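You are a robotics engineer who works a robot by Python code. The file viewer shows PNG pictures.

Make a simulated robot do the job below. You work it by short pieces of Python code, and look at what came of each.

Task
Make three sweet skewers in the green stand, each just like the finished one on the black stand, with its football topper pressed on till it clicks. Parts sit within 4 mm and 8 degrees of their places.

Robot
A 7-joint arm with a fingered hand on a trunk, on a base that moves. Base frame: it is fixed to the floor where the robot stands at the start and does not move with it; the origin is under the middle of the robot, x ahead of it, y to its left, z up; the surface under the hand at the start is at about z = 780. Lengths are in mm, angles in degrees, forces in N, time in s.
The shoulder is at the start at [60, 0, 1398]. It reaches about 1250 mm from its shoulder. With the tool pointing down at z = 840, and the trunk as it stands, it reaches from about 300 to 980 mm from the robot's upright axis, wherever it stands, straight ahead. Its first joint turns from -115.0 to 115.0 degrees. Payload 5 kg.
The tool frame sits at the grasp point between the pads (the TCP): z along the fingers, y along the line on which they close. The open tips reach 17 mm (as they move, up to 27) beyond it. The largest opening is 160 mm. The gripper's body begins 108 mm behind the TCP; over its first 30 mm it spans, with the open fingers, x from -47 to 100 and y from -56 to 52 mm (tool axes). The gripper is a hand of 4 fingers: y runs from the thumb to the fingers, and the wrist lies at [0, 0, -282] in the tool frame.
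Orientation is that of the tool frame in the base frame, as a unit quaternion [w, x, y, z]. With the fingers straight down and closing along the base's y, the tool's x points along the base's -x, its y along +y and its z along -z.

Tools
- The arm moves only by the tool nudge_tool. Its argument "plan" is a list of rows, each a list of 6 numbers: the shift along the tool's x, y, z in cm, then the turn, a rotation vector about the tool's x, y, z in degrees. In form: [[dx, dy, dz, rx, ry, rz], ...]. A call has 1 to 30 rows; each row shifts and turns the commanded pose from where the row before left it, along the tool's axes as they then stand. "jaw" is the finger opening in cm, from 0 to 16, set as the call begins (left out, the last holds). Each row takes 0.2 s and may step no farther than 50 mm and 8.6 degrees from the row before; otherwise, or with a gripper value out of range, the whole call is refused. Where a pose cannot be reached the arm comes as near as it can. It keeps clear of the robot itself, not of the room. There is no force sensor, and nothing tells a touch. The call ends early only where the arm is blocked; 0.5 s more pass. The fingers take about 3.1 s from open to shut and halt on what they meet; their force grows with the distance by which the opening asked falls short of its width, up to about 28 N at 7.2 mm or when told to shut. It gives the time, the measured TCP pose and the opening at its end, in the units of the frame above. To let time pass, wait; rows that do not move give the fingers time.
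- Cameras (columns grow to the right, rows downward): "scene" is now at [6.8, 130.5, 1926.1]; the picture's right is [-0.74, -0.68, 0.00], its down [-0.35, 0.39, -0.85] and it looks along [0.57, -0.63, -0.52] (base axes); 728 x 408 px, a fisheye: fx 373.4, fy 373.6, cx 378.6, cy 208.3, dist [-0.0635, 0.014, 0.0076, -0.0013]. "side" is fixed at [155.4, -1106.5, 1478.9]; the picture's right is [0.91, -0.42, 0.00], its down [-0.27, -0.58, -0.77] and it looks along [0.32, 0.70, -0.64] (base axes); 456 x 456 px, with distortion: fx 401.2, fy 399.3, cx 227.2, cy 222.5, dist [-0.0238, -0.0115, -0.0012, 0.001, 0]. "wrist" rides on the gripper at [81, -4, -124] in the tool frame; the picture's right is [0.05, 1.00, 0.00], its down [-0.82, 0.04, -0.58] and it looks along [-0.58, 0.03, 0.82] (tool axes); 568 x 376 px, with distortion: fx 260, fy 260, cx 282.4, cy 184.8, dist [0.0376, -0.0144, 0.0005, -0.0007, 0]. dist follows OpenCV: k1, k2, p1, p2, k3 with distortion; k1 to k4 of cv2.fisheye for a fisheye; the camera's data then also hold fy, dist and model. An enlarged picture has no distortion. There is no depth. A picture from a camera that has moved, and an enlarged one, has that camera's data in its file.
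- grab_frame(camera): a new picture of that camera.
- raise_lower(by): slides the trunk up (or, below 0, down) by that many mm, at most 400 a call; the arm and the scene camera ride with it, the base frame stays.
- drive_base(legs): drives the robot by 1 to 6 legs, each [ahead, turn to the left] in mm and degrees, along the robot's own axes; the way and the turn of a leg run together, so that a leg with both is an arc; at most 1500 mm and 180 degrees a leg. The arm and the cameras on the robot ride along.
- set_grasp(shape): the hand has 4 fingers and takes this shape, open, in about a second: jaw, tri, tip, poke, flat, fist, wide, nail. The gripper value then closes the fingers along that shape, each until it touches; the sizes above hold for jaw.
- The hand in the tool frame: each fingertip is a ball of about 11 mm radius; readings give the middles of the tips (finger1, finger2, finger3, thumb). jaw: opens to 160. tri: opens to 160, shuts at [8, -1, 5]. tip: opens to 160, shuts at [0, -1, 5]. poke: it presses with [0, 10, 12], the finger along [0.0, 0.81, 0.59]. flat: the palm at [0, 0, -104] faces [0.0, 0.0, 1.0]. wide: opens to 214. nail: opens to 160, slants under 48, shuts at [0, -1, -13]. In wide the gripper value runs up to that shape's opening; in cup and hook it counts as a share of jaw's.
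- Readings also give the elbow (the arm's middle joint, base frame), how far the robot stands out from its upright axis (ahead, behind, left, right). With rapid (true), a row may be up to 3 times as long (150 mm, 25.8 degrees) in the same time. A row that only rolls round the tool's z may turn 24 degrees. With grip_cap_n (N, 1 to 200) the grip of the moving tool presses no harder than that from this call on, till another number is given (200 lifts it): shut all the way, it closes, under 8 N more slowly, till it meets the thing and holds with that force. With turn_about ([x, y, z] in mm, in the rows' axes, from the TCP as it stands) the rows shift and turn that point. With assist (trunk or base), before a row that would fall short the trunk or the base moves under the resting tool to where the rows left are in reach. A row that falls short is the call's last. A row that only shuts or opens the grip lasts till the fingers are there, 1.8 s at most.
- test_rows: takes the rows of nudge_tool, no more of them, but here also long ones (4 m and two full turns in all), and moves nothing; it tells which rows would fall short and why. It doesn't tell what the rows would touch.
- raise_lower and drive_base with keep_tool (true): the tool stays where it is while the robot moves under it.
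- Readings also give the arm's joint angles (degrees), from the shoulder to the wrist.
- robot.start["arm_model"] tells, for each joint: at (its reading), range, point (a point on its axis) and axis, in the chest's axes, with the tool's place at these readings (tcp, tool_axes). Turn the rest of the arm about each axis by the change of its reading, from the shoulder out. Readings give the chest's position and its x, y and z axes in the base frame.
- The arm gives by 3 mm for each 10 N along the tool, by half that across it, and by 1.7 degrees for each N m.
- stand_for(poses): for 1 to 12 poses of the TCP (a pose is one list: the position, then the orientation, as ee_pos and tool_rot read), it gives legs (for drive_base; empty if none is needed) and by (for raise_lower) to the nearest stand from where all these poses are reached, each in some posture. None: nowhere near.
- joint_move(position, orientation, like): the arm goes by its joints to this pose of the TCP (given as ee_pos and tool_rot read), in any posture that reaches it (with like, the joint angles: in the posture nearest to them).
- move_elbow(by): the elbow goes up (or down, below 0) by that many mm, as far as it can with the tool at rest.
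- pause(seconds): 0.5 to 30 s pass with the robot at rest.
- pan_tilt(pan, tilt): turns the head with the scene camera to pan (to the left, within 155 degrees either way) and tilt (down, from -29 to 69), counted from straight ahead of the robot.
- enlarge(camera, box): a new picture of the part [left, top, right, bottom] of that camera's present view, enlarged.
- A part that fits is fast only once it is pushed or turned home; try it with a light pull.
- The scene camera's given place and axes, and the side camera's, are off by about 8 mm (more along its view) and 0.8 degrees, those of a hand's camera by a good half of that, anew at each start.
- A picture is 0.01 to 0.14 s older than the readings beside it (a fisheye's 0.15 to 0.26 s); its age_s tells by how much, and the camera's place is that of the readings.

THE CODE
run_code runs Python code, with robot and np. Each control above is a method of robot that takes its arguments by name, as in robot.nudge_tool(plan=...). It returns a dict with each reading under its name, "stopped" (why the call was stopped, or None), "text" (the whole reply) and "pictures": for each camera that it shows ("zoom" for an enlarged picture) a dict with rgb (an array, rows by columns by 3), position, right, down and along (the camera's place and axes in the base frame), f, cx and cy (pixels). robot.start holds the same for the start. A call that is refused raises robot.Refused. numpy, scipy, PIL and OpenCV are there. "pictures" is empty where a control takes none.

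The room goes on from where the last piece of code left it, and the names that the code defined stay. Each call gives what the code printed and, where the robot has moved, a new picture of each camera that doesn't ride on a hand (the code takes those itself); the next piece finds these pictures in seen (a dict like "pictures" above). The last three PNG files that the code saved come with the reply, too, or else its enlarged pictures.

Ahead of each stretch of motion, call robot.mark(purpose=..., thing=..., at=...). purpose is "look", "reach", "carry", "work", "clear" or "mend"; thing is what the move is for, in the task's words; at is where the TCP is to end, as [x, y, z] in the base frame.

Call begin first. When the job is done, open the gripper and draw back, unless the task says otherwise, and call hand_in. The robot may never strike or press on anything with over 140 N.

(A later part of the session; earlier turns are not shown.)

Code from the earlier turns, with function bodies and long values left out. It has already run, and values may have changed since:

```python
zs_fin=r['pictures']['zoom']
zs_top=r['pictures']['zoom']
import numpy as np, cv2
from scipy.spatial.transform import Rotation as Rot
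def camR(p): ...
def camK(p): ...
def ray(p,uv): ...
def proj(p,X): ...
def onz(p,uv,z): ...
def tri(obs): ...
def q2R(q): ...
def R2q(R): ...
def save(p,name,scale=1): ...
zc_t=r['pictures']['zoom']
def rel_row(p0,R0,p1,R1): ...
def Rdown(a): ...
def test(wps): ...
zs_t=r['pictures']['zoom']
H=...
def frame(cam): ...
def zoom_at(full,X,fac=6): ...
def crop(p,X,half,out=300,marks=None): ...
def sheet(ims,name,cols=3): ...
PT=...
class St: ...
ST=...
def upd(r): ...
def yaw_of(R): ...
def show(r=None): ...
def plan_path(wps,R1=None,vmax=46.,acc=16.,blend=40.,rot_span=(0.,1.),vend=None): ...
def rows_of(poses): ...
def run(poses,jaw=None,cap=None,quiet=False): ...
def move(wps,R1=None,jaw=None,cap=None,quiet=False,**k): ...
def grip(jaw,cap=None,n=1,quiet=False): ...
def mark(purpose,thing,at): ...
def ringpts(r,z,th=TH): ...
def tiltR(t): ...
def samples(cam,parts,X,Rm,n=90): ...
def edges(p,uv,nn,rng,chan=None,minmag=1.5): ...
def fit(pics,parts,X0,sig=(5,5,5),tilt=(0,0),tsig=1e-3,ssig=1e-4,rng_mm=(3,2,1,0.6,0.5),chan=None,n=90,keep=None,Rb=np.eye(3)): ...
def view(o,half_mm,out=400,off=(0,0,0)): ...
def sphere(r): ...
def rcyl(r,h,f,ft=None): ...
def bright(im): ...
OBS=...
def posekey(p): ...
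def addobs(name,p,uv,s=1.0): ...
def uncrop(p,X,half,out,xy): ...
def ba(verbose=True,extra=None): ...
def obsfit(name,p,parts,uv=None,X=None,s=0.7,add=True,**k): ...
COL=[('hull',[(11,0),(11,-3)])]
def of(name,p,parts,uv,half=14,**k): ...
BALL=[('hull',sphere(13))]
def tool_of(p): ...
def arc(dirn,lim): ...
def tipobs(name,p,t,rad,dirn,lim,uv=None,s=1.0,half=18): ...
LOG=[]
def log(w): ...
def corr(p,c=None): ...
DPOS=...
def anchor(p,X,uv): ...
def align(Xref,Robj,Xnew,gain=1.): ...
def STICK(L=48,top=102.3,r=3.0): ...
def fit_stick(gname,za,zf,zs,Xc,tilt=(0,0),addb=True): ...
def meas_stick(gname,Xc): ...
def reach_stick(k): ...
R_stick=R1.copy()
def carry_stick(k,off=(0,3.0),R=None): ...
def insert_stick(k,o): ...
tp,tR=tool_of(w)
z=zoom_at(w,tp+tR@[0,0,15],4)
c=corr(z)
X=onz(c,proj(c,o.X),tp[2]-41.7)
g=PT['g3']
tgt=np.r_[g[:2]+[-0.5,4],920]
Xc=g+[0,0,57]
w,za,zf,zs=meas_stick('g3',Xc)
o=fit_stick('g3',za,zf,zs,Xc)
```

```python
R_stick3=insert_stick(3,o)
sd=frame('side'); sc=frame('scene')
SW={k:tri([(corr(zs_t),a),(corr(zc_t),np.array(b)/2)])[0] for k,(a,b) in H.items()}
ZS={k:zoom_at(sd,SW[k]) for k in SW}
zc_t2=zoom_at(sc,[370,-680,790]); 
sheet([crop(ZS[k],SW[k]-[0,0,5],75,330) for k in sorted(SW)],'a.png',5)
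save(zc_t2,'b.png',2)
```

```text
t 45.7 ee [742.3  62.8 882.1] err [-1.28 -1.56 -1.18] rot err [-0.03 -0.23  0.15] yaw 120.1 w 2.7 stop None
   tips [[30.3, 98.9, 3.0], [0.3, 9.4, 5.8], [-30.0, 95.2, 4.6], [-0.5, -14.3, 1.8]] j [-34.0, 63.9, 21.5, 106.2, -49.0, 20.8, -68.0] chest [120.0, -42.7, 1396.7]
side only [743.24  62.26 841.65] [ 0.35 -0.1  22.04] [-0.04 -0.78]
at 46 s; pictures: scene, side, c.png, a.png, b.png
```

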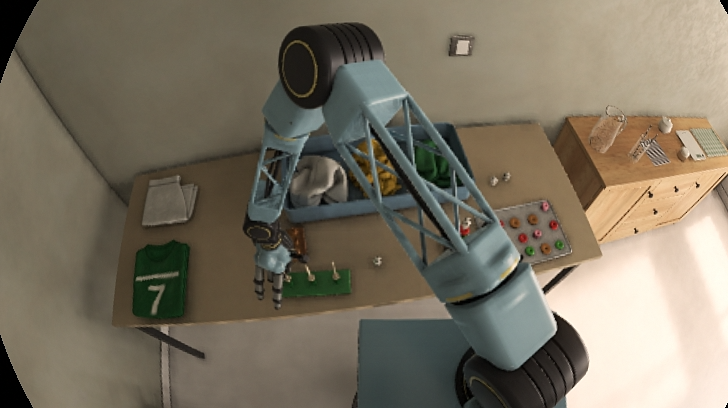

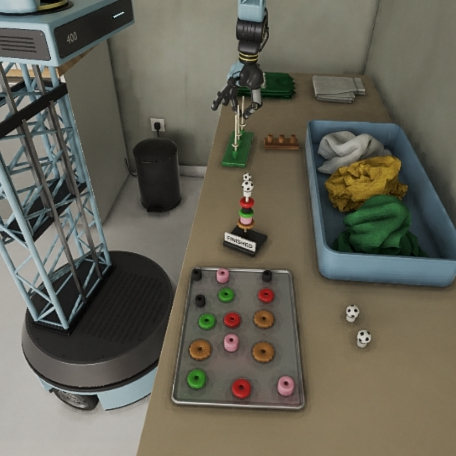

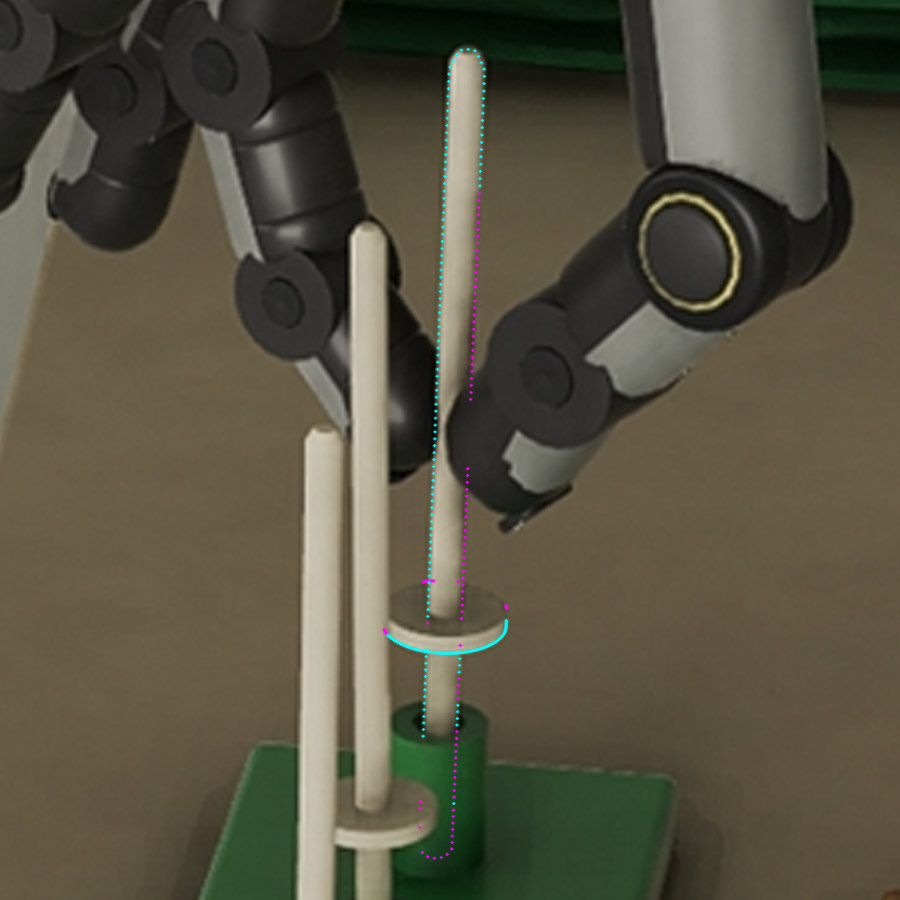

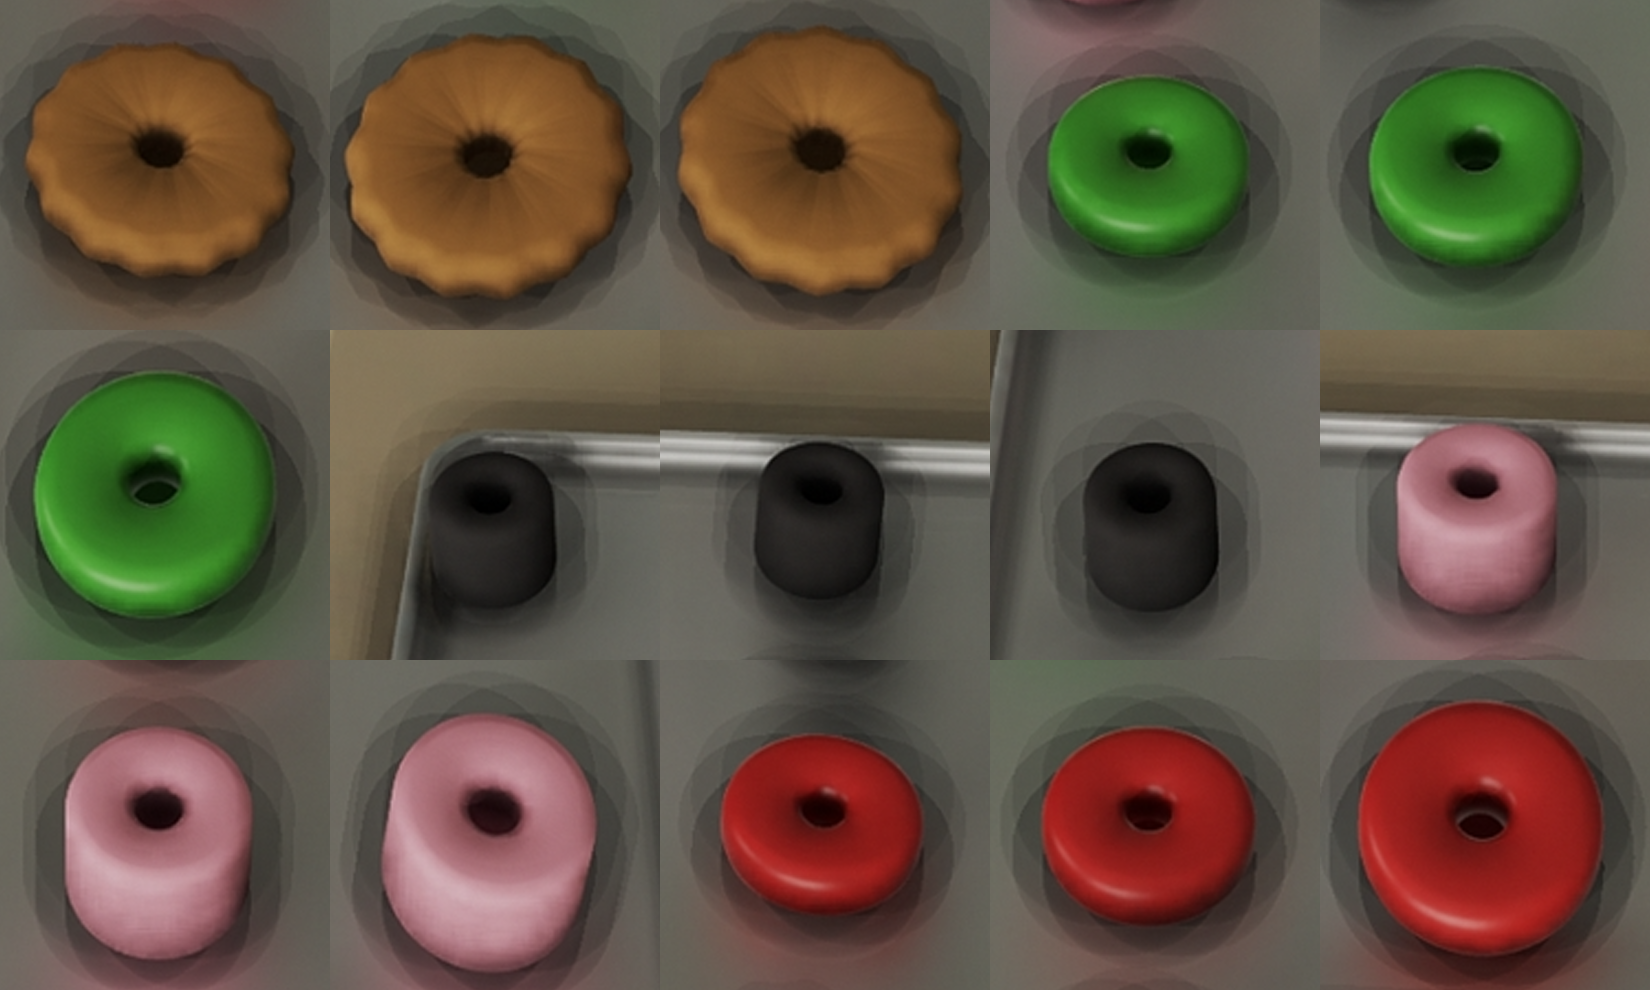

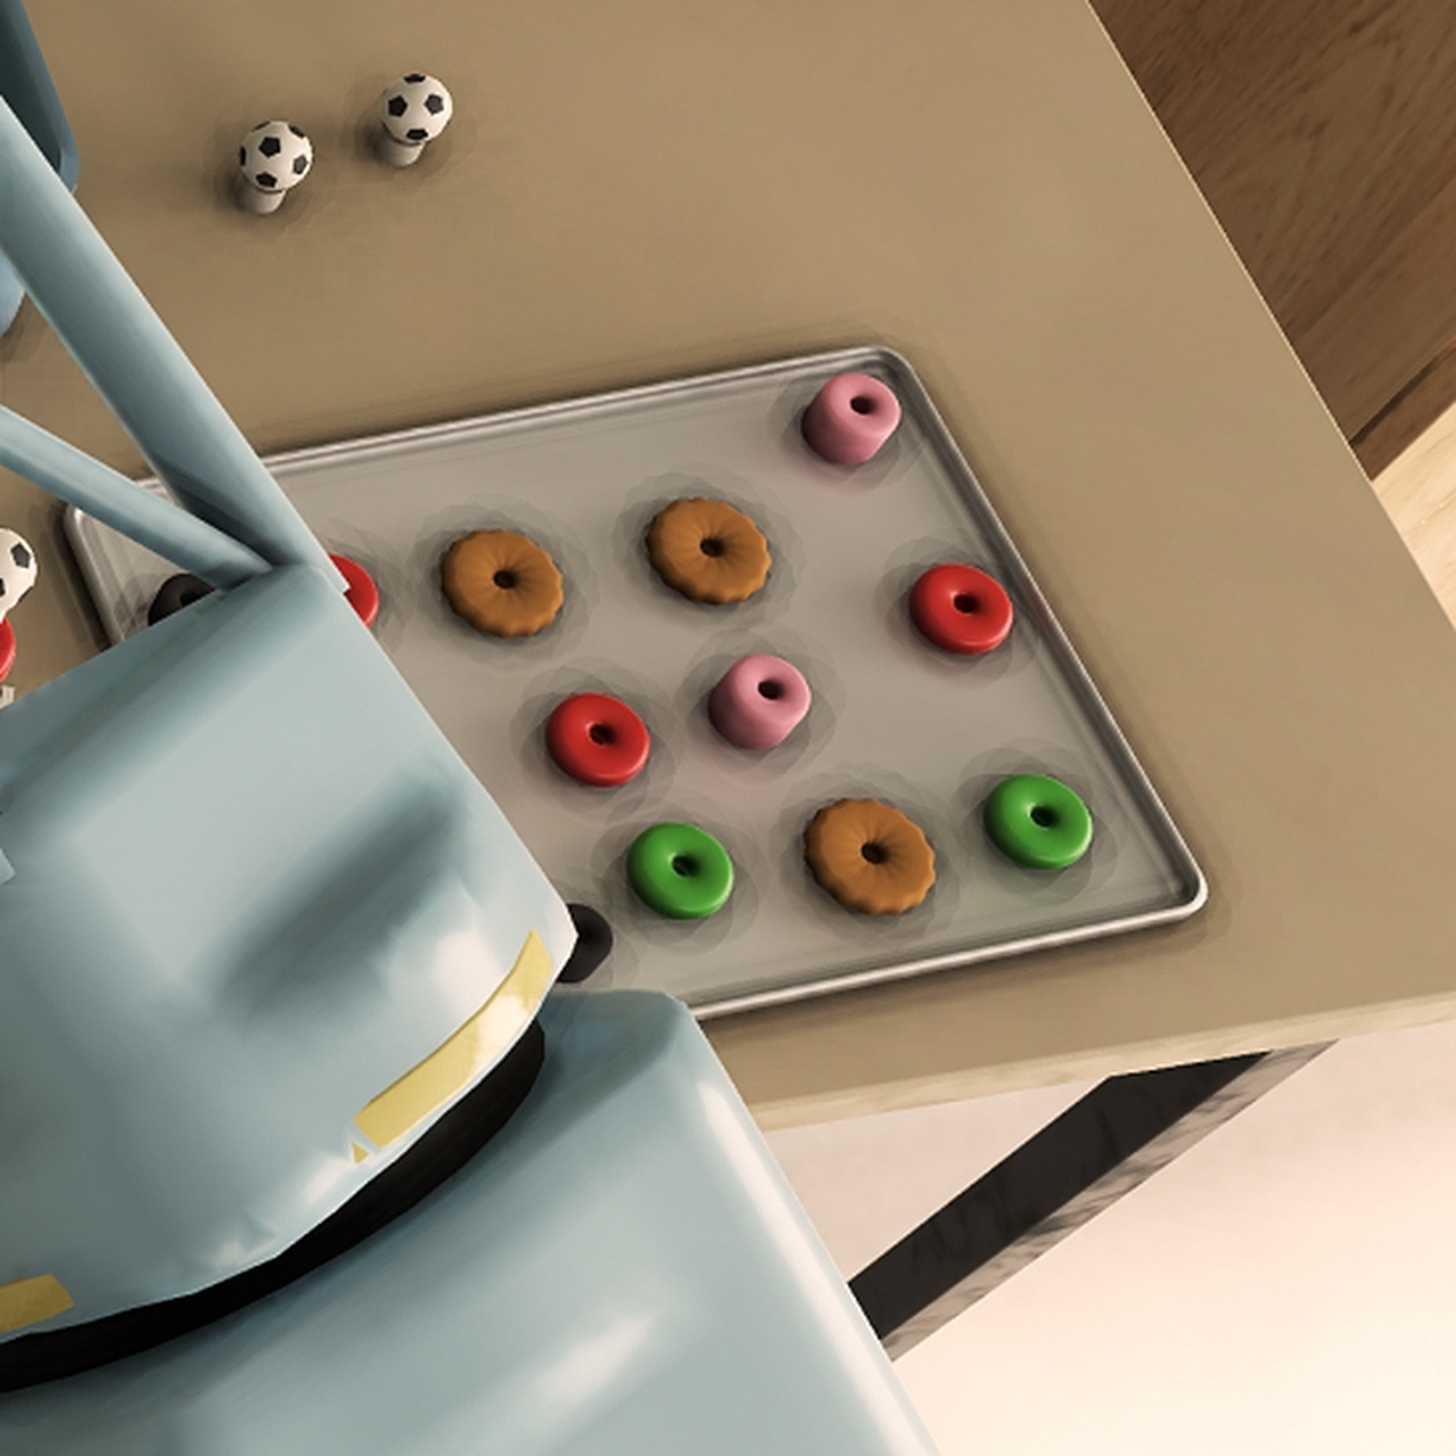

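```python
def chC(im): return im[...,0]-im[...,2]
def chG(im): return im[...,1]-(im[...,0]+im[...,2])/2
def chR(im): return im[...,0]-(im[...,1]+im[...,2])/2
def chP(im): return (im[...,0]+im[...,2])/2*1.0-im[...,1]+0.3*(im[...,0]-im[...,1])
def chK(im): return -60*np.log(im.mean(2)+10)
CH={'C':chC,'G':chG,'R':chR,'P':chP,'K':chK}
DIM={'C':(21,9,3),'G':(17,11,4),'R':(17,11,4),'P':(14,24,4),'K':(11.5,23,4)}
def body(r,h,f): return [('hull',[(a,b+h/2) for a,b in rcyl(r,h,f)])]
for k in ['C1','C2','G1','G3','R1','R3','P1','P2','P3','K2','K3']:
    t=k[0]; r0,h0,f0=DIM[t]; out=[]
    X0=SW[k]-[0,0,h0/2-1.5]
    o=fit([ZS[k]],body(r0,h0,f0),X0,sig=(3,3,3),ssig=0.2,chan=CH[t],rng_mm=(3,2,1,.6)); X0=o.X; r0*=o.scale
    for h in np.arange(h0-3,h0+3.1,1):
        for f in (2,3,4,5):
            if f>h/2: continue
            o=fit([ZS[k]],body(r0,h,f),X0,sig=(.5,.5,.5),ssig=0.1,chan=CH[t],rng_mm=(1.2,.7))
            out.append((o.stat[0][2]+0.02*(90-o.stat[0][0]),round(r0*o.scale,2),h,f,o.stat[0]))
    print(k,X0,sorted(out)[:3])
```

```text
C1 [ 440.71 -673.39  778.65] [(1.06, np.float64(21.42), np.float64(10.0), 5, (71, 90, 0.68)), (1.07, np.float64(21.3), np.float64(6.0), 2, (67, 90, 0.61)), (1.08, np.float64(21.42), np.float64(7.0), 3, (66, 90, 0.6))]
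C2 [ 290.35 -687.06  777.62] [(1.23, np.float64(21.59), np.float64(6.0), 3, (58, 90, 0.59)), (1.25, np.float64(21.2), np.float64(8.0), 3, (61, 90, 0.67)), (1.26, np.float64(21.09), np.float64(7.0), 2, (59, 90, 0.64))]
G1 [ 393.92 -582.25  780.47] [(0.32, np.float64(16.9), np.float64(9.0), 2, (86, 90, 0.24)), (0.32, np.float64(17.0), np.float64(10.0), 3, (86, 90, 0.24)), (0.35000000000000003, np.float64(17.11), np.float64(11.0), 4, (86, 90, 0.27))]
G3 [ 261.77 -743.18  778.02] [(0.33999999999999997, np.float64(17.12), np.float64(10.0), 3, (84, 90, 0.22)), (0.35, np.float64(17.15), np.float64(13.0), 5, (85, 90, 0.25)), (0.35000000000000003, np.float64(17.05), np.float64(12.0), 4, (86, 90, 0.27))]
R1 [ 474.9  -619.73  781.18] [(0.32, np.float64(17.02), np.float64(10.0), 3, (84, 90, 0.2)), (0.32999999999999996, np.float64(16.92), np.float64(9.0), 2, (84, 90, 0.21)), (0.33, np.float64(16.98), np.float64(13.0), 5, (85, 90, 0.23))]
R3 [ 330.17 -793.33  777.75] [(0.32, np.float64(17.17), np.float64(13.0), 5, (87, 90, 0.26)), (0.33, np.float64(17.13), np.float64(10.0), 3, (86, 90, 0.25)), (0.34, np.float64(17.22), np.float64(11.0), 4, (87, 90, 0.28))]
P1 [ 408.43 -529.55  785.74] [(0.23, np.float64(14.13), np.float64(24.0), 4, (90, 90, 0.23)), (0.24, np.float64(14.06), np.float64(23.0), 3, (90, 90, 0.24)), (0.24, np.float64(14.17), np.float64(21.0), 2, (90, 90, 0.24))]
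P2 [ 351.45 -701.71  784.5 ] [(0.23, np.float64(14.15), np.float64(23.0), 3, (90, 90, 0.23)), (0.25, np.float64(14.16), np.float64(26.0), 5, (90, 90, 0.25)), (0.25, np.float64(14.23), np.float64(24.0), 4, (90, 90, 0.25))]
P3 [ 404.34 -825.13  783.89] [(0.22, np.float64(14.21), np.float64(26.0), 5, (90, 90, 0.22)), (0.23, np.float64(14.17), np.float64(23.0), 3, (90, 90, 0.23)), (0.23, np.float64(14.26), np.float64(24.0), 4, (90, 90, 0.23))]
K2 [ 503.63 -570.94  783.76] [(0.14, np.float64(11.13), np.float64(22.0), 4, (90, 90, 0.14)), (0.16, np.float64(11.05), np.float64(21.0), 3, (90, 90, 0.16)), (0.22, np.float64(11.21), np.float64(23.0), 5, (90, 90, 0.22))]
K3 [ 334.09 -575.91  782.06] [(0.22999999999999998, np.float64(11.16), np.float64(22.0), 4, (89, 90, 0.21)), (0.25, np.float64(11.06), np.float64(21.0), 3, (87, 90, 0.19)), (0.29, np.float64(11.06), np.float64(24.0), 5, (86, 90, 0.21))]
at 46 s; pictures: none, as the robot has not moved
```

```python
DIM={'C':(20.9,8,3),'G':(16.9,11,3.7),'R':(16.9,11,3.7),'P':(14,24,4),'K':(11,22,4)}
zc_t['cam']='scene'
DPOS.clear()
ims=[]
vis2=['C1','C2','C3','G2','G3','R2','R3','P2','P3']
for k,(a,b) in H.items():
    t=k[0]; r0,h0,f0=DIM[t]
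    top=tri([(corr(zs_t),a),(corr(zc_t),np.array(b)/2)])[0]; PT[k]=top-[0,0,h0/2-1.5]
    for p in [ZS[k],zc_t]+([zc_t2] if k in vis2 else []):
        o=obsfit(k,p,body(r0,h0,f0),chan=CH[t],rng_mm=(4,3,2,1,.6),s=0.6 if t!='C' else 1.0); ims+=view(o,26,200)
        if o.stat[0][0]<60: print(k,p['cam'],o.stat)
for k,a,b,c in [('B2',(391/2,254/2),(396/2,311/2),(276/2,156/2)),('B3',(526/2,554/2),(509/2,261/2),(416/2,107/2)),('BF',(427/2,213/2),(105/2,630/2),None)]:
    pa=zs_top if k!='BF' else zs_fin
    PT[k]=tri([(corr(pa),a),(corr(zc_t),b)])[0]
    for p,uv in ((pa,a),(zc_t,b),(zc_t2,c)):
        if uv is not None: o=obsfit(k,p,BALL,uv=uv,s=0.6); ims+=view(o,26,200)
sheet(ims,'a.png',8)
def extra(X):
    e=[]
    for grp in (['C1','C2','C3'],['G1','G2','G3','R1','R2','R3'],['P1','P2','P3'],['K1','K2','K3'],['B1','B2','B3'],['g1','g2','g3'],['c1','c2','c3']):
        z=np.array([X[n][2] for n in grp]); e+=list((z-z.mean())/0.15)
    return e
ba(extra=extra)
```

```text
C2 scene [(55, 90, 0.57)]
C2 scene [(52, 90, 0.54)]
C3 side [(58, 90, 0.61)]
C3 scene [(45, 90, 0.55)]
scene [-2.82  2.46  0.72 -0.1  -0.22  0.63] +- [2.39 2.38 2.28 0.12 0.13 0.12]
side [-2.03  1.01 -6.35  0.12  0.04  0.41] +- [2.96 2.16 2.95 0.07 0.12 0.11]
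wrist [-0.25  2.77 -3.23 -0.26  0.19  0.11] +- [0.51 0.4  0.49 0.12 0.14 0.11]
B1 [ 632.93 -200.87  805.04] +- [0.54 0.66 1.1 ]
B2 [ 607.82 -745.07  805.03] +- [1.64 1.89 1.12]
B3 [ 589.24 -804.48  805.04] +- [1.76 2.03 1.12]
BF [ 509.05 -438.26  957.66] +- [1.19 1.29 0.99]
C1 [ 435.38 -676.27  789.93] +- [1.62 1.81 1.24]
C2 [ 286.88 -690.01  789.98] +- [1.77 1.92 1.25]
C3 [ 397.19 -745.11  789.98] +- [1.77 1.97 1.25]
G1 [ 390.07 -585.22  790.04] +- [1.48 1.62 1.22]
G2 [ 324.63 -633.73  790.02] +- [1.62 1.76 1.22]
G3 [ 258.99 -744.86  790.02] +- [1.88 2.04 1.23]
K1 [ 351.23 -504.92  793.87] +- [1.39 1.47 1.21]
K2 [ 497.93 -575.06  793.88] +- [1.41 1.55 1.21]
K3 [ 330.5  -580.39  793.87] +- [1.53 1.64 1.21]
P1 [ 404.49 -533.36  795.32] +- [1.38 1.5  1.2 ]
P2 [ 347.65 -703.72  795.29] +- [1.72 1.89 1.21]
P3 [ 399.26 -825.88  795.31] +- [1.9  2.13 1.2 ]
R1 [ 470.13 -622.15  790.06] +- [1.5  1.66 1.22]
R2 [ 374.11 -651.67  790.08] +- [1.61 1.76 1.22]
R3 [ 326.09 -794.66  790.05] +- [1.9  2.1  1.22]
c1 [815.47 -14.64 842.76] +- [0.54 0.4  1.01]
c2 [851.77 -31.63 842.78] +- [0.62 0.42 1.02]
c3 [887.95 -48.78 842.78] +- [0.69 0.46 1.03]
f1b [ 578.33  143.15 1012.62] +- [0.32 0.34 0.37]
f2a [831.02  10.33 971.58] +- [0.31 0.26 0.37]
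f2b [ 608.54  143.38 1012.69] +- [0.33 0.34 0.36]
f3b [ 638.67  143.69 1012.86] +- [0.35 0.34 0.36]
g1 [657.91 -62.   820.51] +- [0.42 0.44 1.  ]
g2 [699.89   0.18 820.55] +- [0.44 0.42 1.01]
g3 [741.97  62.39 820.55] +- [0.53 0.46 1.01]
s1 [815.2  -14.57 944.93] +- [0.58 0.39 0.82]
s2 [851.59 -31.67 944.86] +- [0.67 0.42 0.84]
s3 [887.82 -48.68 944.91] +- [0.76 0.47 0.86]
ta [805.41 -44.08 973.72] +- [0.32 0.33 0.37]
tb [ 610.72  -39.43 1014.27] +- [0.34 0.35 0.37]
rms 0.28915872147751276 bad []
pose noise [[-0.01 -0.05 -0.06 -0.   -0.    0.03]
 [-0.03  0.09  0.02 -0.01 -0.02 -0.02]
 [ 0.01 -0.01  0.04  0.    0.01  0.01]
 [ 0.24  0.34  0.14  0.07 -0.07 -0.02]
 [ 0.17  0.29 -0.23 -0.    0.04 -0.01]
 [-0.89 -0.23 -0.04 -0.03  0.11  0.03]
 [ 0.44 -0.05 -0.01 -0.01 -0.05 -0.01]
 [-0.2   0.16  0.03  0.02  0.02  0.01]
 [-0.06 -0.14 -0.03 -0.02  0.01  0.  ]
 [-0.2   0.79  0.21  0.07  0.02  0.01]
 [-0.32 -0.27 -0.06 -0.05 -0.01  0.01]
 [-0.05 -0.8  -0.1  -0.08  0.    0.  ]
 [ 0.6  -0.42 -0.06 -0.04 -0.06 -0.01]]
at 46 s; pictures: a.png
```

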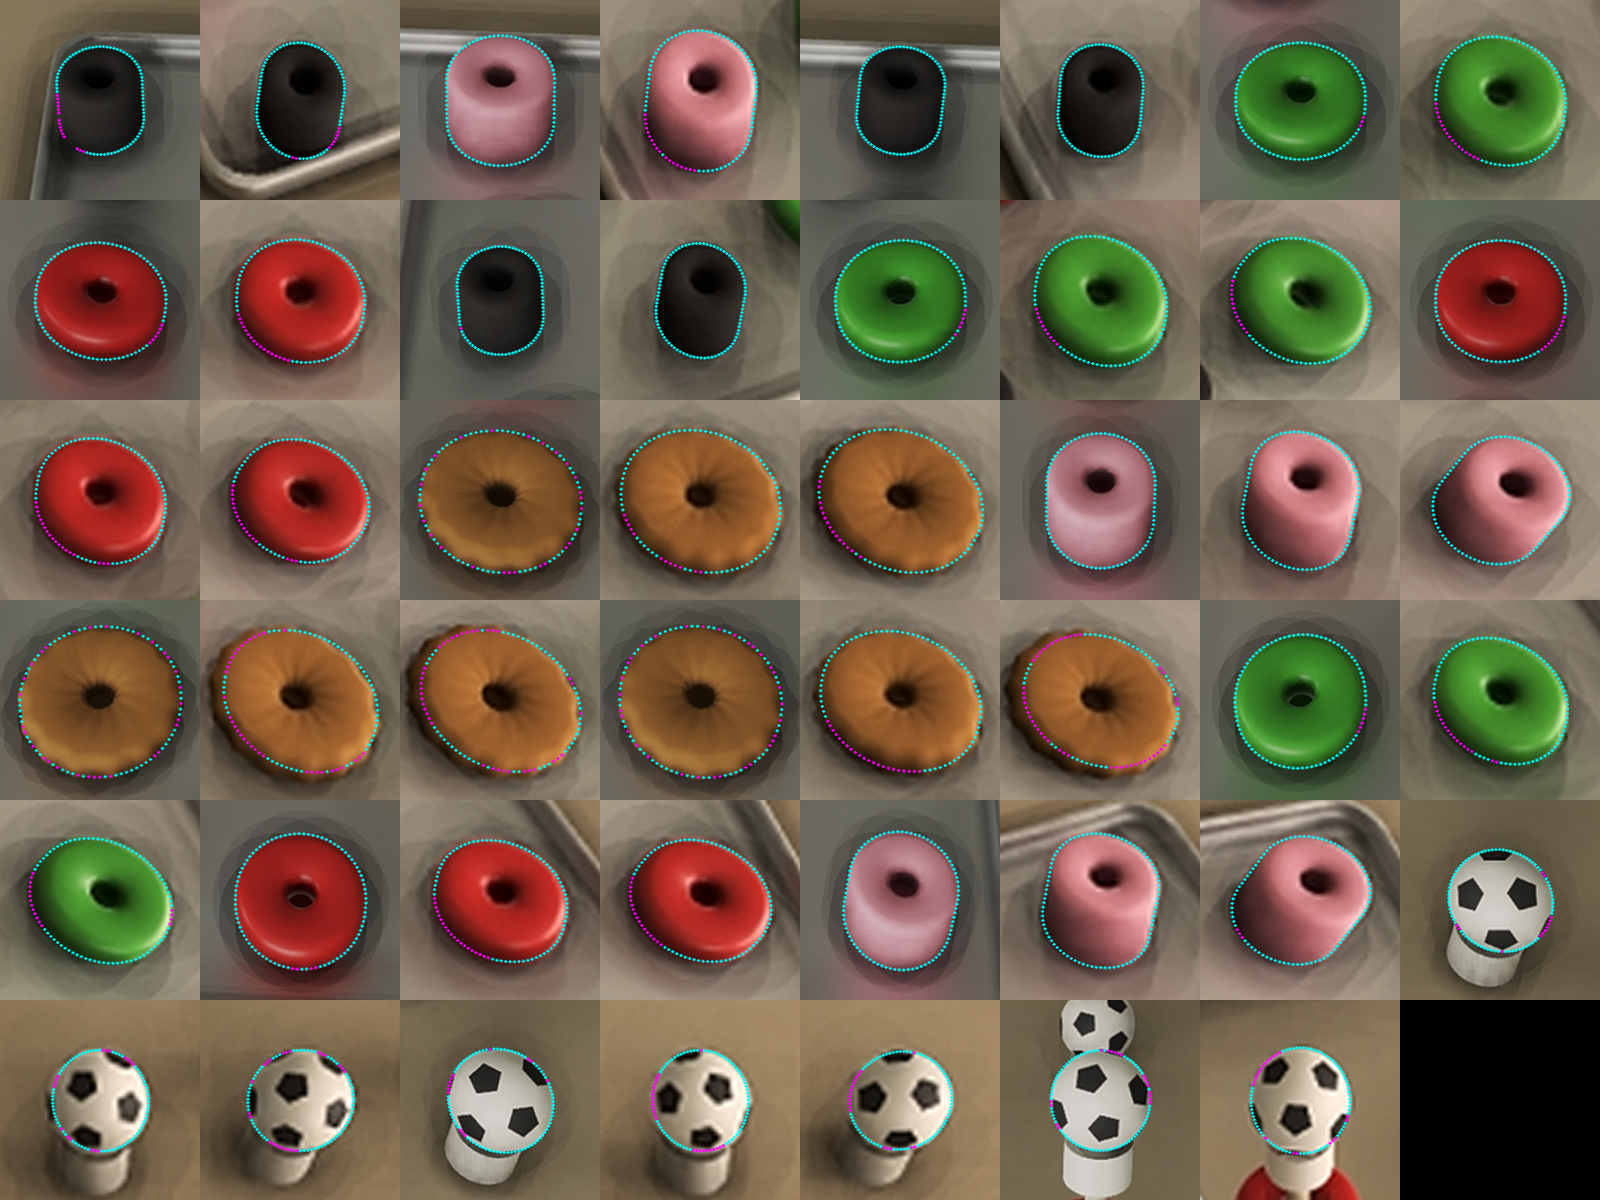

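```python
def _n(im): return im.sum(2)+25
def chC(im): return 300*(im[...,0]-im[...,2])/_n(im)
def chG(im): return 300*(im[...,1]-(im[...,0]+im[...,2])/2)/_n(im)
def chR(im): return 300*(im[...,0]-(im[...,1]+im[...,2])/2)/_n(im)
def chP(im): return 600*((0.6*im[...,0]+0.4*im[...,2])-im[...,1])/_n(im)
for f,n in ((chC,'C2'),(chG,'G2'),(chR,'R2'),(chP,'P2')): f.__name__='n'+n
CH={'C':chC,'G':chG,'R':chR,'P':chP,'K':chK}
OBS[:]=[o for o in OBS if o[0] not in H]
ims=[]
for k in H:
    t=k[0]; r0,h0,f0=DIM[t]; sc_=[]
    for p in [ZS[k],zc_t]+([zc_t2] if k in vis2 else []):
        o=obsfit(k,p,body(r0,h0,f0),chan=CH[t],rng_mm=(3,2,1,.6),s=0.6 if t!='C' else 1.0); ims+=view(o,26,200); sc_.append((round(o.scale*r0,2),o.stat[0][0]))
    print(k,sc_)
sheet(ims,'a.png',8)
ba(verbose=False,extra=extra)
for k in list(H)+['g1','g2','g3','B1','B2','B3','BF']: print(k,PT[k])
# sample stack
zf_=zoom_at(sd,PT['BF']-[0,0,75]); b=PT['BF']; marks=[]
z=842.0
for t in 'CPGKR':
    r0,h0,f0=DIM[t]; X=np.r_[b[:2],z+h0/2]; q,nn=samples(corr(zf_),body(r0,h0,f0),X,np.eye(3),60); marks.append((proj(corr(zf_),X+q),(0,255,255))); z+=h0
marks.append((proj(corr(zf_),np.r_[b[:2],820.4]+ringpts(9,0)),(255,255,0)))
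marks.append((proj(corr(zf_),b+ringpts(9,-24)),(255,0,0)))
sheet([crop(zf_,b-[0,0,70],200,1200,marks)],'b.png')
TR=np.array([tri([(corr(zs_t),a),(corr(zc_t),np.array(b_)/2)])[0] for a,b_ in [((85,26),(508,1133)),((380,34),(252,625)),((418,444),(916,420)),((27,427),(1243,855))]]); print(TR)
```

```text
K1 [(np.float64(11.0), 70), (np.float64(10.77), 82)]
P1 [(np.float64(14.19), 85), (np.float64(14.24), 90)]
K2 [(np.float64(10.95), 90), (np.float64(10.71), 90)]
G1 [(np.float64(16.67), 90), (np.float64(16.48), 86)]
R1 [(np.float64(16.65), 87), (np.float64(16.46), 84)]
K3 [(np.float64(10.94), 88), (np.float64(10.72), 90)]
G2 [(np.float64(16.75), 87), (np.float64(16.52), 81), (np.float64(16.46), 77)]
R2 [(np.float64(16.7), 86), (np.float64(16.53), 83), (np.float64(16.49), 80)]
C1 [(np.float64(21.16), 73), (np.float64(21.06), 90), (np.float64(20.98), 90)]
P2 [(np.float64(14.3), 89), (np.float64(14.27), 90), (np.float64(14.11), 90)]
C2 [(np.float64(21.08), 66), (np.float64(21.17), 90), (np.float64(21.02), 90)]
C3 [(np.float64(21.09), 61), (np.float64(21.04), 90), (np.float64(20.94), 90)]
G3 [(np.float64(16.84), 89), (np.float64(16.39), 77), (np.float64(16.44), 75)]
R3 [(np.float64(16.76), 87), (np.float64(16.5), 79), (np.float64(16.5), 77)]
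P3 [(np.float64(14.32), 89), (np.float64(14.34), 90), (np.float64(14.27), 90)]
scene [-2.93  1.99  0.78 -0.08 -0.22  0.63] +- [2.39 2.38 2.28 0.12 0.13 0.12]
side [-1.89  1.5  -6.    0.1   0.05  0.4 ] +- [2.96 2.16 2.94 0.07 0.12 0.11]
wrist [-0.26  2.8  -3.22 -0.27  0.19  0.1 ] +- [0.51 0.4  0.49 0.12 0.14 0.11]
rms 0.24394143277512892 bad []
K1 [ 351.22 -504.98  793.88]
P1 [ 404.27 -533.64  795.43]
K2 [ 497.84 -575.1   793.89]
G1 [ 390.06 -585.13  789.7 ]
R1 [ 470.2 -622.   789.7]
K3 [ 330.49 -580.44  793.88]
G2 [ 324.56 -633.65  789.68]
R2 [ 374.08 -651.53  789.72]
C1 [ 435.59 -676.02  788.74]
P2 [ 347.42 -703.92  795.4 ]
C2 [ 287.18 -689.35  788.75]
C3 [ 397.48 -744.55  788.74]
G3 [ 258.81 -744.69  789.68]
R3 [ 326.05 -794.55  789.69]
P3 [ 398.95 -826.08  795.45]
g1 [657.89 -61.99 820.54]
g2 [699.86   0.19 820.59]
g3 [741.95  62.4  820.59]
B1 [ 632.91 -200.86  805.02]
B2 [ 607.65 -745.07  805.02]
B3 [ 589.06 -804.46  805.03]
BF [ 509.02 -438.37  957.58]
[[ 349.21 -478.75  788.64]
 [ 556.06 -581.96  789.15]
 [ 411.31 -867.13  785.08]
 [ 207.13 -764.47  785.28]]
at 46 s; pictures: a.png, b.png
```

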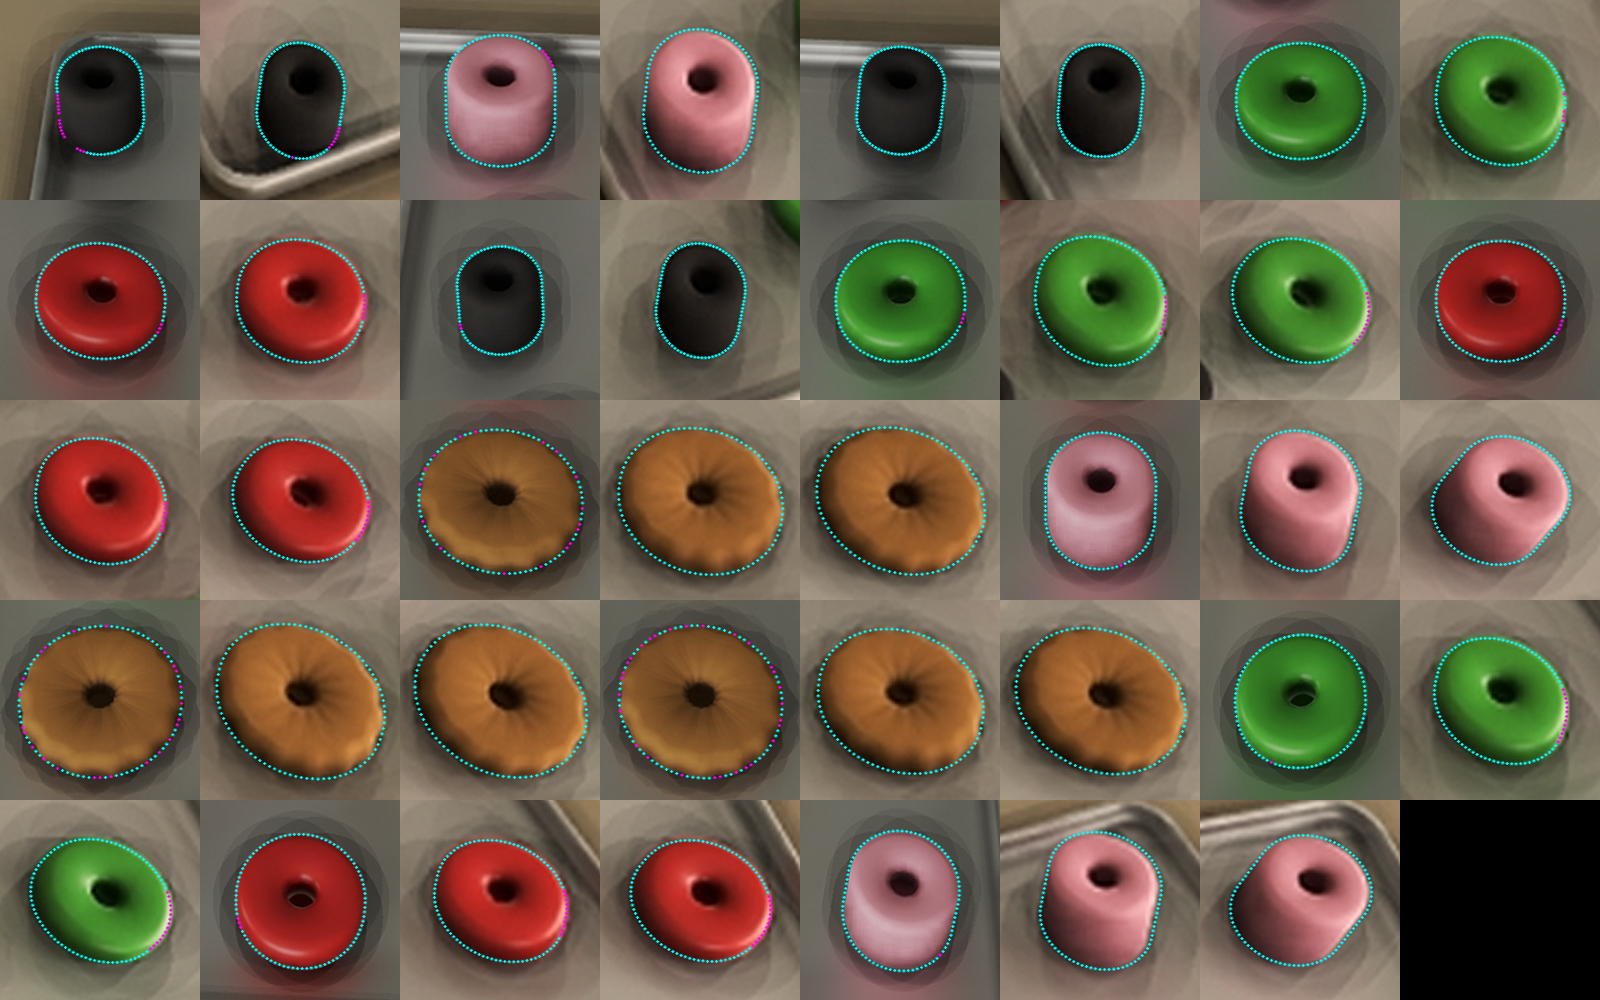

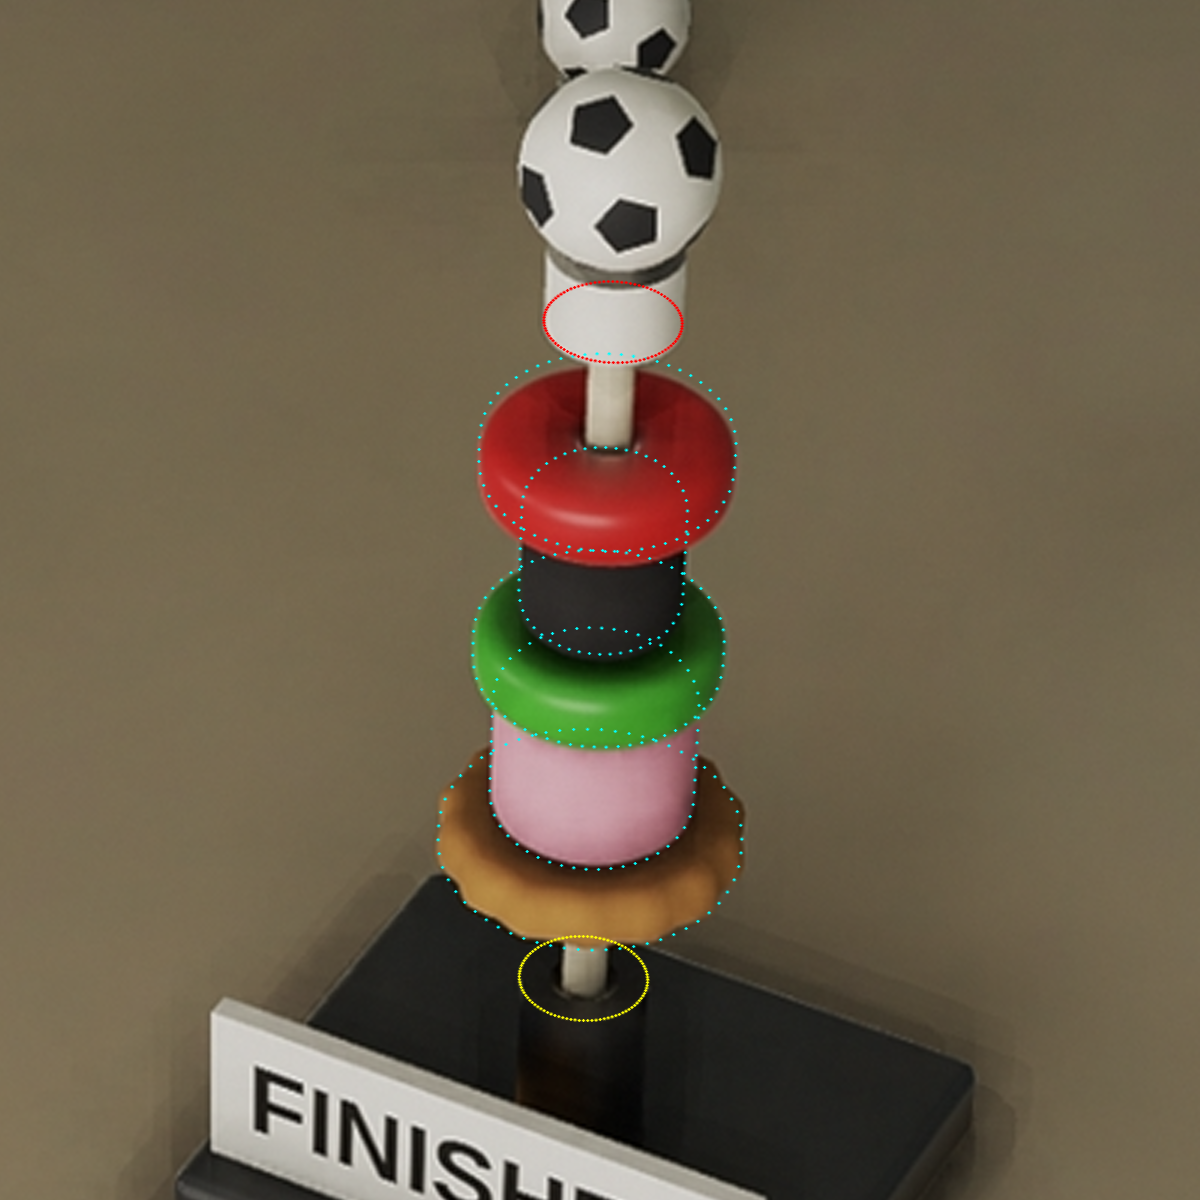

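```python
DIM={'C':(21,9,3),'G':(16.8,11,3.7),'R':(16.8,11,3.7),'P':(14.1,22.6,3),'K':(11,20,2.7)}
FLOOR=784.2
def hand_spheres(w):
    S=[]
    def seg(a,b,ra,rb,n=5):
        for t in np.linspace(0,1,n): S.append(np.r_[np.array(a)*(1-t)+np.array(b)*t,ra*(1-t)+rb*t])
    yf=w/2+10.5; yt=-(w/2+12.5)
    seg([0,yf,6],[0,yf+17,-17],11,13); seg([0,yf+17,-17],[0,yf+30,-50],13,15); 
    seg([0,yt,4],[0,yt-17,-14],13,15); seg([0,yt-17,-14],[0,yt-38,-45],15,18)
    for x in (30,-30):
        seg([x,121,-10],[x,80,-60],12,14); S.append(np.r_[x,112,-3,11])
    return np.array(S)
def clearance(name,a,w,zt,present):
    S=hand_spheres(w); R=Rdown(a); C=np.r_[PT[name][:2],zt]+S[:,:3]@R.T; best=(1e9,'')
    obst=[(k,PT[k][:2],DIM[k[0]][0],FLOOR+DIM[k[0]][1]) for k in present if k!=name and k[0]!='B']
    obst+=[(k,PT[k][:2],13,818) for k in present if k!=name and k[0]=='B']
    obst+=[('sample',PT['BF'][:2],22,972),('stand',PT['BF'][:2],60,830)]
    for k,c,r,top in obst:
        dr=np.maximum(np.linalg.norm(C[:,:2]-c,axis=1)-r,0); dz=np.maximum(C[:,2]-top,0)
        d=(np.hypot(dr,dz)-S[:,3]).min()
        if d<best[0]: best=(d,k)
    cen=TR[:,:2].mean(0)
    for i in range(4):
        A,B=TR[i,:2],TR[(i+1)%4,:2]; A=cen+(A-cen)*1.015; B=cen+(B-cen)*1.015
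        t=np.clip((C[:,:2]-A)@(B-A)/np.sum((B-A)**2),0,1); dr=np.maximum(np.linalg.norm(C[:,:2]-(A+t[:,None]*(B-A)),axis=1)-5,0)
        d=(np.hypot(dr,np.maximum(C[:,2]-792,0))-S[:,3]).min()
        if d<best[0]: best=(d,'rim')
    return best
ZT={'C':FLOOR+17,'G':FLOOR+17,'R':FLOOR+17,'P':FLOOR+19.5,'K':FLOOR+19.5}
present=list(H)+['B1','B2','B3']
pr=list(present)
for k in ['C1','C3','C2','P2','P1','P3','G1','G2','G3','K2','K3','K1','R1','R2','R3']:
    w=2*DIM[k[0]][0]+10
    print(k,' '.join('%d:%.0f'%(a,clearance(k,a,w,ZT[k[0]],pr)[0]) for a in range(-20,171,10))); pr.remove(k)
for L in LOG: print(L[0],'ee-cmd',L[2]-L[0],'cam-cmd',L[4]-L[0],np.degrees(Rot.from_matrix(L[5]@L[1].T).as_rotvec()))
```

```text
C1 -20:-4 -10:-2 0:2 10:1 20:3 30:5 40:-11 50:-8 60:-3 70:-11 80:-8 90:-3 100:-2 110:-1 120:-2 130:-2 140:-2 150:-2 160:-1 170:-2
C3 -20:-5 -10:4 0:6 10:1 20:5 30:6 40:1 50:4 60:13 70:4 80:2 90:-1 100:1 110:-2 120:-1 130:-5 140:-7 150:-6 160:-1 170:0
C2 -20:-8 -10:-9 0:-8 10:-6 20:-3 30:1 40:-1 50:-11 60:-8 70:-6 80:-11 90:-8 100:1 110:-2 120:-5 130:-7 140:-8 150:-8 160:-12 170:-13
P2 -20:8 -10:8 0:9 10:12 20:7 30:9 40:5 50:0 60:0 70:1 80:-8 90:-4 100:4 110:-8 120:-4 130:4 140:4 150:4 160:4 170:4
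P1 -20:-3 -10:-7 0:-7 10:-12 20:-12 30:-12 40:-12 50:-12 60:-12 70:-12 80:-12 90:-5 100:-5 110:-5 120:-3 130:1 140:2 150:0 160:1 170:2
P3 -20:-5 -10:-5 0:-5 10:-5 20:-4 30:-5 40:-5 50:-5 60:-5 70:-5 80:-5 90:-5 100:-5 110:-5 120:-5 130:-5 140:-5 150:-5 160:-5 170:-5
G1 -20:-4 -10:-11 0:-8 10:-5 20:-11 30:-5 40:-7 50:1 60:-6 70:-6 80:0 90:1 100:1 110:6 120:1 130:1 140:6 150:6 160:-0 170:-3
G2 -20:-7 -10:-6 0:-4 10:1 20:5 30:10 40:14 50:7 60:-5 70:-6 80:-9 90:-8 100:-4 110:2 120:4 130:-1 140:-6 150:-9 160:-10 170:-9
G3 -20:-8 -10:-8 0:-7 10:-5 20:-1 30:-2 40:-4 50:-6 60:-6 70:-6 80:-5 90:-4 100:-1 110:0 120:-3 130:-5 140:-7 150:-7 160:-7 170:-6
K2 -20:4 -10:0 0:-3 10:-5 20:-5 30:-5 40:-5 50:-12 60:-12 70:-12 80:-12 90:-12 100:-12 110:-12 120:-12 130:-5 140:1 150:6 160:3 170:-1
K3 -20:-5 -10:-5 0:-5 10:-5 20:-3 30:-1 40:3 50:4 60:4 70:6 80:6 90:4 100:0 110:-3 120:-4 130:-5 140:-5 150:-5 160:-5 170:-5
K1 -20:-2 -10:-5 0:-12 10:-12 20:-12 30:-12 40:-12 50:-12 60:-5 70:-5 80:-5 90:-5 100:-5 110:-5 120:-5 130:-4 140:-3 150:-3 160:-3 170:-3
R1 -20:9 -10:10 0:12 10:7 20:13 30:13 40:7 50:1 60:-8 70:-7 80:-1 90:-9 100:-5 110:7 120:2 130:1 140:6 150:5 160:5 170:3
R2 -20:7 -10:6 0:8 10:11 20:18 30:18 40:14 50:13 60:15 70:14 80:13 90:12 100:2 110:1 120:2 130:2 140:1 150:2 160:1 170:1
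R3 -20:1 -10:1 0:-3 10:-7 20:-8 30:-8 40:-8 50:-8 60:-8 70:-8 80:-8 90:-8 100:-8 110:-8 120:-6 130:-1 140:1 150:1 160:1 170:1
[816.4  -14.75 885.  ] ee-cmd [ 0.2   0.35 -0.9 ] cam-cmd [-1.42  0.36 -1.25] [ 0.15 -0.17  0.38]
[816.4  -14.75 885.  ] ee-cmd [ 0.6   0.65 -1.2 ] cam-cmd [-1.02  0.58 -1.49] [ 0.15 -0.22  0.39]
[658.84 -62.46 930.  ] ee-cmd [-0.04 -0.04 -2.  ] cam-cmd [-0.85 -0.04 -2.74] [ 0.14 -0.22  0.03]
[659.58 -59.85 914.22] ee-cmd [ 0.82 -1.95 -1.72] cam-cmd [ 0.01 -2.55 -2.08] [ 0.11 -0.43  0.04]
[658.87 -59.26 885.08] ee-cmd [-0.17 -1.24 -3.38] cam-cmd [-2.18 -0.48 -1.98] [ 0.26 -0.45 -0.02]
[658.87 -59.26 882.08] ee-cmd [-1.47 -1.04 -0.48] cam-cmd [-1.26 -1.96 -1.17] [ 0.22 -0.41  0.07]
[852.81 -31.76 885.  ] ee-cmd [-0.61 -0.64 -0.8 ] cam-cmd [ 0.14 -1.4  -1.  ] [ 0.   -0.15  0.04]
[700.85   2.94 920.  ] ee-cmd [-1.45 -0.34 -4.1 ] cam-cmd [-1.51 -1.36 -1.91] [ 0.08 -0.05  0.08]
[703.01   1.12 882.  ] ee-cmd [-0.11 -2.32 -0.9 ] cam-cmd [-1.42 -1.7  -0.87] [ 0.06 -0.37  0.05]
[889.11 -48.86 885.  ] ee-cmd [ 0.29 -1.94 -2.  ] cam-cmd [-0.27 -2.43 -0.99] [ 0.12 -0.44  0.19]
[742.39  66.36 920.  ] ee-cmd [-0.29 -0.36 -3.5 ] cam-cmd [-0.73 -1.11 -2.32] [-0.09 -0.17  0.12]
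[743.58  64.36 883.28] ee-cmd [-1.28 -1.56 -1.18] cam-cmd [-1.44 -1.47 -1.58] [ 0.13 -0.11  0.08]
at 46 s; pictures: none, as the robot has not moved
```

```python
ims=[]
for X in TR:
    za=zoom_at(sd,X); ims.append(crop(za,X,70,400,[(proj(corr(za),X),(255,0,0))]))
for X in TR: ims.append(crop(zc_t,X,50,400,[(proj(corr(zc_t),X),(255,0,0))]))
sheet(ims,'a.png',4)
def hand_spheres(w):
    S=[]
    def seg(a,b,ra,rb,n=5):
        for t in np.linspace(0,1,n): S.append(np.r_[np.array(a)*(1-t)+np.array(b)*t,ra*(1-t)+rb*t])
    yf=w/2+10.5; yt=-(w/2+12.5)
    seg([0,yf,6],[0,yf+17,-17],10.8,13); seg([0,yf+17,-17],[0,yf+30,-50],13,15); 
    seg([0,yt,4],[0,yt-17,-14],12.6,15); seg([0,yt-17,-14],[0,yt-38,-45],15,18)
    for x in (30,-30): seg([x,122,-12],[x,80,-60],11.5,14)
    return np.array(S)
pr=list(present)
for k in ['C1','C3','C2','P2','P1','P3','G1','G2','G3','K2','K3','K1','R1','R2','R3']:
    w=2*DIM[k[0]][0]+8
    print(k,' '.join('%d:%.0f%s'%(a,*clearance(k,a,w,ZT[k[0]],pr)) for a in range(-20,171,10))); pr.remove(k)
```

```text
C1 -20:-3R2 -10:-1R2 0:3R2 10:9R2 20:9P2 30:7R1 40:-2K2 50:-2K2 60:-2R1 70:-2K2 80:-0K2 90:-2P1 100:8G1 110:1P1 120:-1P1 130:2K3 140:4R2 150:-1K3 160:-0R2 170:2R2
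C3 -20:-4P2 -10:4P2 0:12P2 10:10rim 20:10rim 30:11R3 40:7R1 50:7R1 60:14R1 70:7R1 80:3P3 90:0P3 100:2P3 110:6G2 120:1P2 130:-5P2 140:-6P2 150:-5P2 160:-1P2 170:6G3
C2 -20:-7rim -10:-8P2 0:-7rim 10:-6rim 20:-2rim 30:2rim 40:0G3 50:-4G3 60:-6G3 70:-5G3 80:-2K3 90:0K3 100:3rim 110:-1rim 120:-5rim 130:-7rim 140:-8rim 150:-8rim 160:-11P2 170:-12P2
P2 -20:12rim -10:12rim 0:13rim 10:14R1 20:10R1 30:10R2 40:5R2 50:2R2 60:1R2 70:1R2 80:0K3 90:0K3 100:7K3 110:0K3 120:2K3 130:12rim 140:13rim 150:16rim 160:15rim 170:12rim
P1 -20:-3K1 -10:1K1 0:-7stand 10:-12stand 20:-12stand 30:-12stand 40:-12stand 50:-12stand 60:-12stand 70:-12stand 80:-12stand 90:-5rim 100:-5rim 110:-5rim 120:-2rim 130:1rim 140:3K1 150:1K1 160:2K1 170:3rim
P3 -20:-5rim -10:-5rim 0:-5rim 10:-4rim 20:-3rim 30:-4rim 40:-5rim 50:-5rim 60:-5rim 70:-5rim 80:-5rim 90:-5rim 100:-4rim 110:-4rim 120:-5rim 130:-5rim 140:-5rim 150:-5rim 160:-5rim 170:-5rim
G1 -20:-4K3 -10:-7K3 0:-7K3 10:-4K3 20:-0K2 30:-5stand 40:-8stand 50:1stand 60:-7stand 70:-7stand 80:1R2 90:3R2 100:7R2 110:12R2 120:11rim 130:12rim 140:13K3 150:6K3 160:0K3 170:-3K3
G2 -20:-6R2 -10:-5R2 0:-3R2 10:1R2 20:7rim 30:11rim 40:14K3 50:7K3 60:-2K1 70:-5K3 80:-8K3 90:-7K3 100:-4K3 110:2K3 120:5R2 130:-1R2 140:-5R2 150:-8R2 160:-9R2 170:-8R2
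G3 -20:-7rim -10:-7rim 0:-6rim 10:-4rim 20:-0rim 30:-1rim 40:-3rim 50:-5rim 60:-5rim 70:-5rim 80:-4rim 90:-3rim 100:-1rim 110:1rim 120:-2rim 130:-4rim 140:-6rim 150:-6rim 160:-6rim 170:-6rim
K2 -20:5rim -10:1rim 0:-3rim 10:-5rim 20:-5rim 30:-5rim 40:-5rim 50:-12stand 60:-12stand 70:-12sample 80:-12stand 90:-12stand 100:-12sample 110:-12stand 120:-12stand 130:-4stand 140:2rim 150:6rim 160:3rim 170:-0rim
K3 -20:-5rim -10:-5rim 0:-5rim 10:-4rim 20:-3rim 30:0rim 40:4rim 50:8rim 60:12rim 70:12rim 80:8rim 90:4rim 100:1rim 110:-2rim 120:-4rim 130:-5rim 140:-5rim 150:-5rim 160:-5rim 170:-5rim
K1 -20:-2rim -10:-5stand 0:-12stand 10:-12stand 20:-12stand 30:-12stand 40:-12stand 50:-12stand 60:-5rim 70:-5rim 80:-5rim 90:-5rim 100:-5rim 110:-5rim 120:-5rim 130:-4rim 140:-3rim 150:-3rim 160:-3rim 170:-4rim
R1 -20:10rim -10:11rim 0:13rim 10:16rim 20:20rim 30:23rim 40:18stand 50:1stand 60:-8stand 70:-8stand 80:-2stand 90:-9stand 100:-6stand 110:7stand 120:11rim 130:8rim 140:6rim 150:6rim 160:6rim 170:7rim
R2 -20:10rim -10:10rim 0:10rim 10:13rim 20:19rim 30:19rim 40:16rim 50:15rim 60:16rim 70:15rim 80:15rim 90:14rim 100:10rim 110:10rim 120:12rim 130:10rim 140:10rim 150:14rim 160:13rim 170:10rim
R3 -20:8rim -10:3rim 0:-2rim 10:-6rim 20:-7rim 30:-7rim 40:-7rim 50:-7rim 60:-7rim 70:-7rim 80:-7rim 90:-7rim 100:-7rim 110:-7rim 120:-5rim 130:-1rim 140:4rim 150:10rim 160:10rim 170:4rim
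at 46 s; pictures: a.png
```

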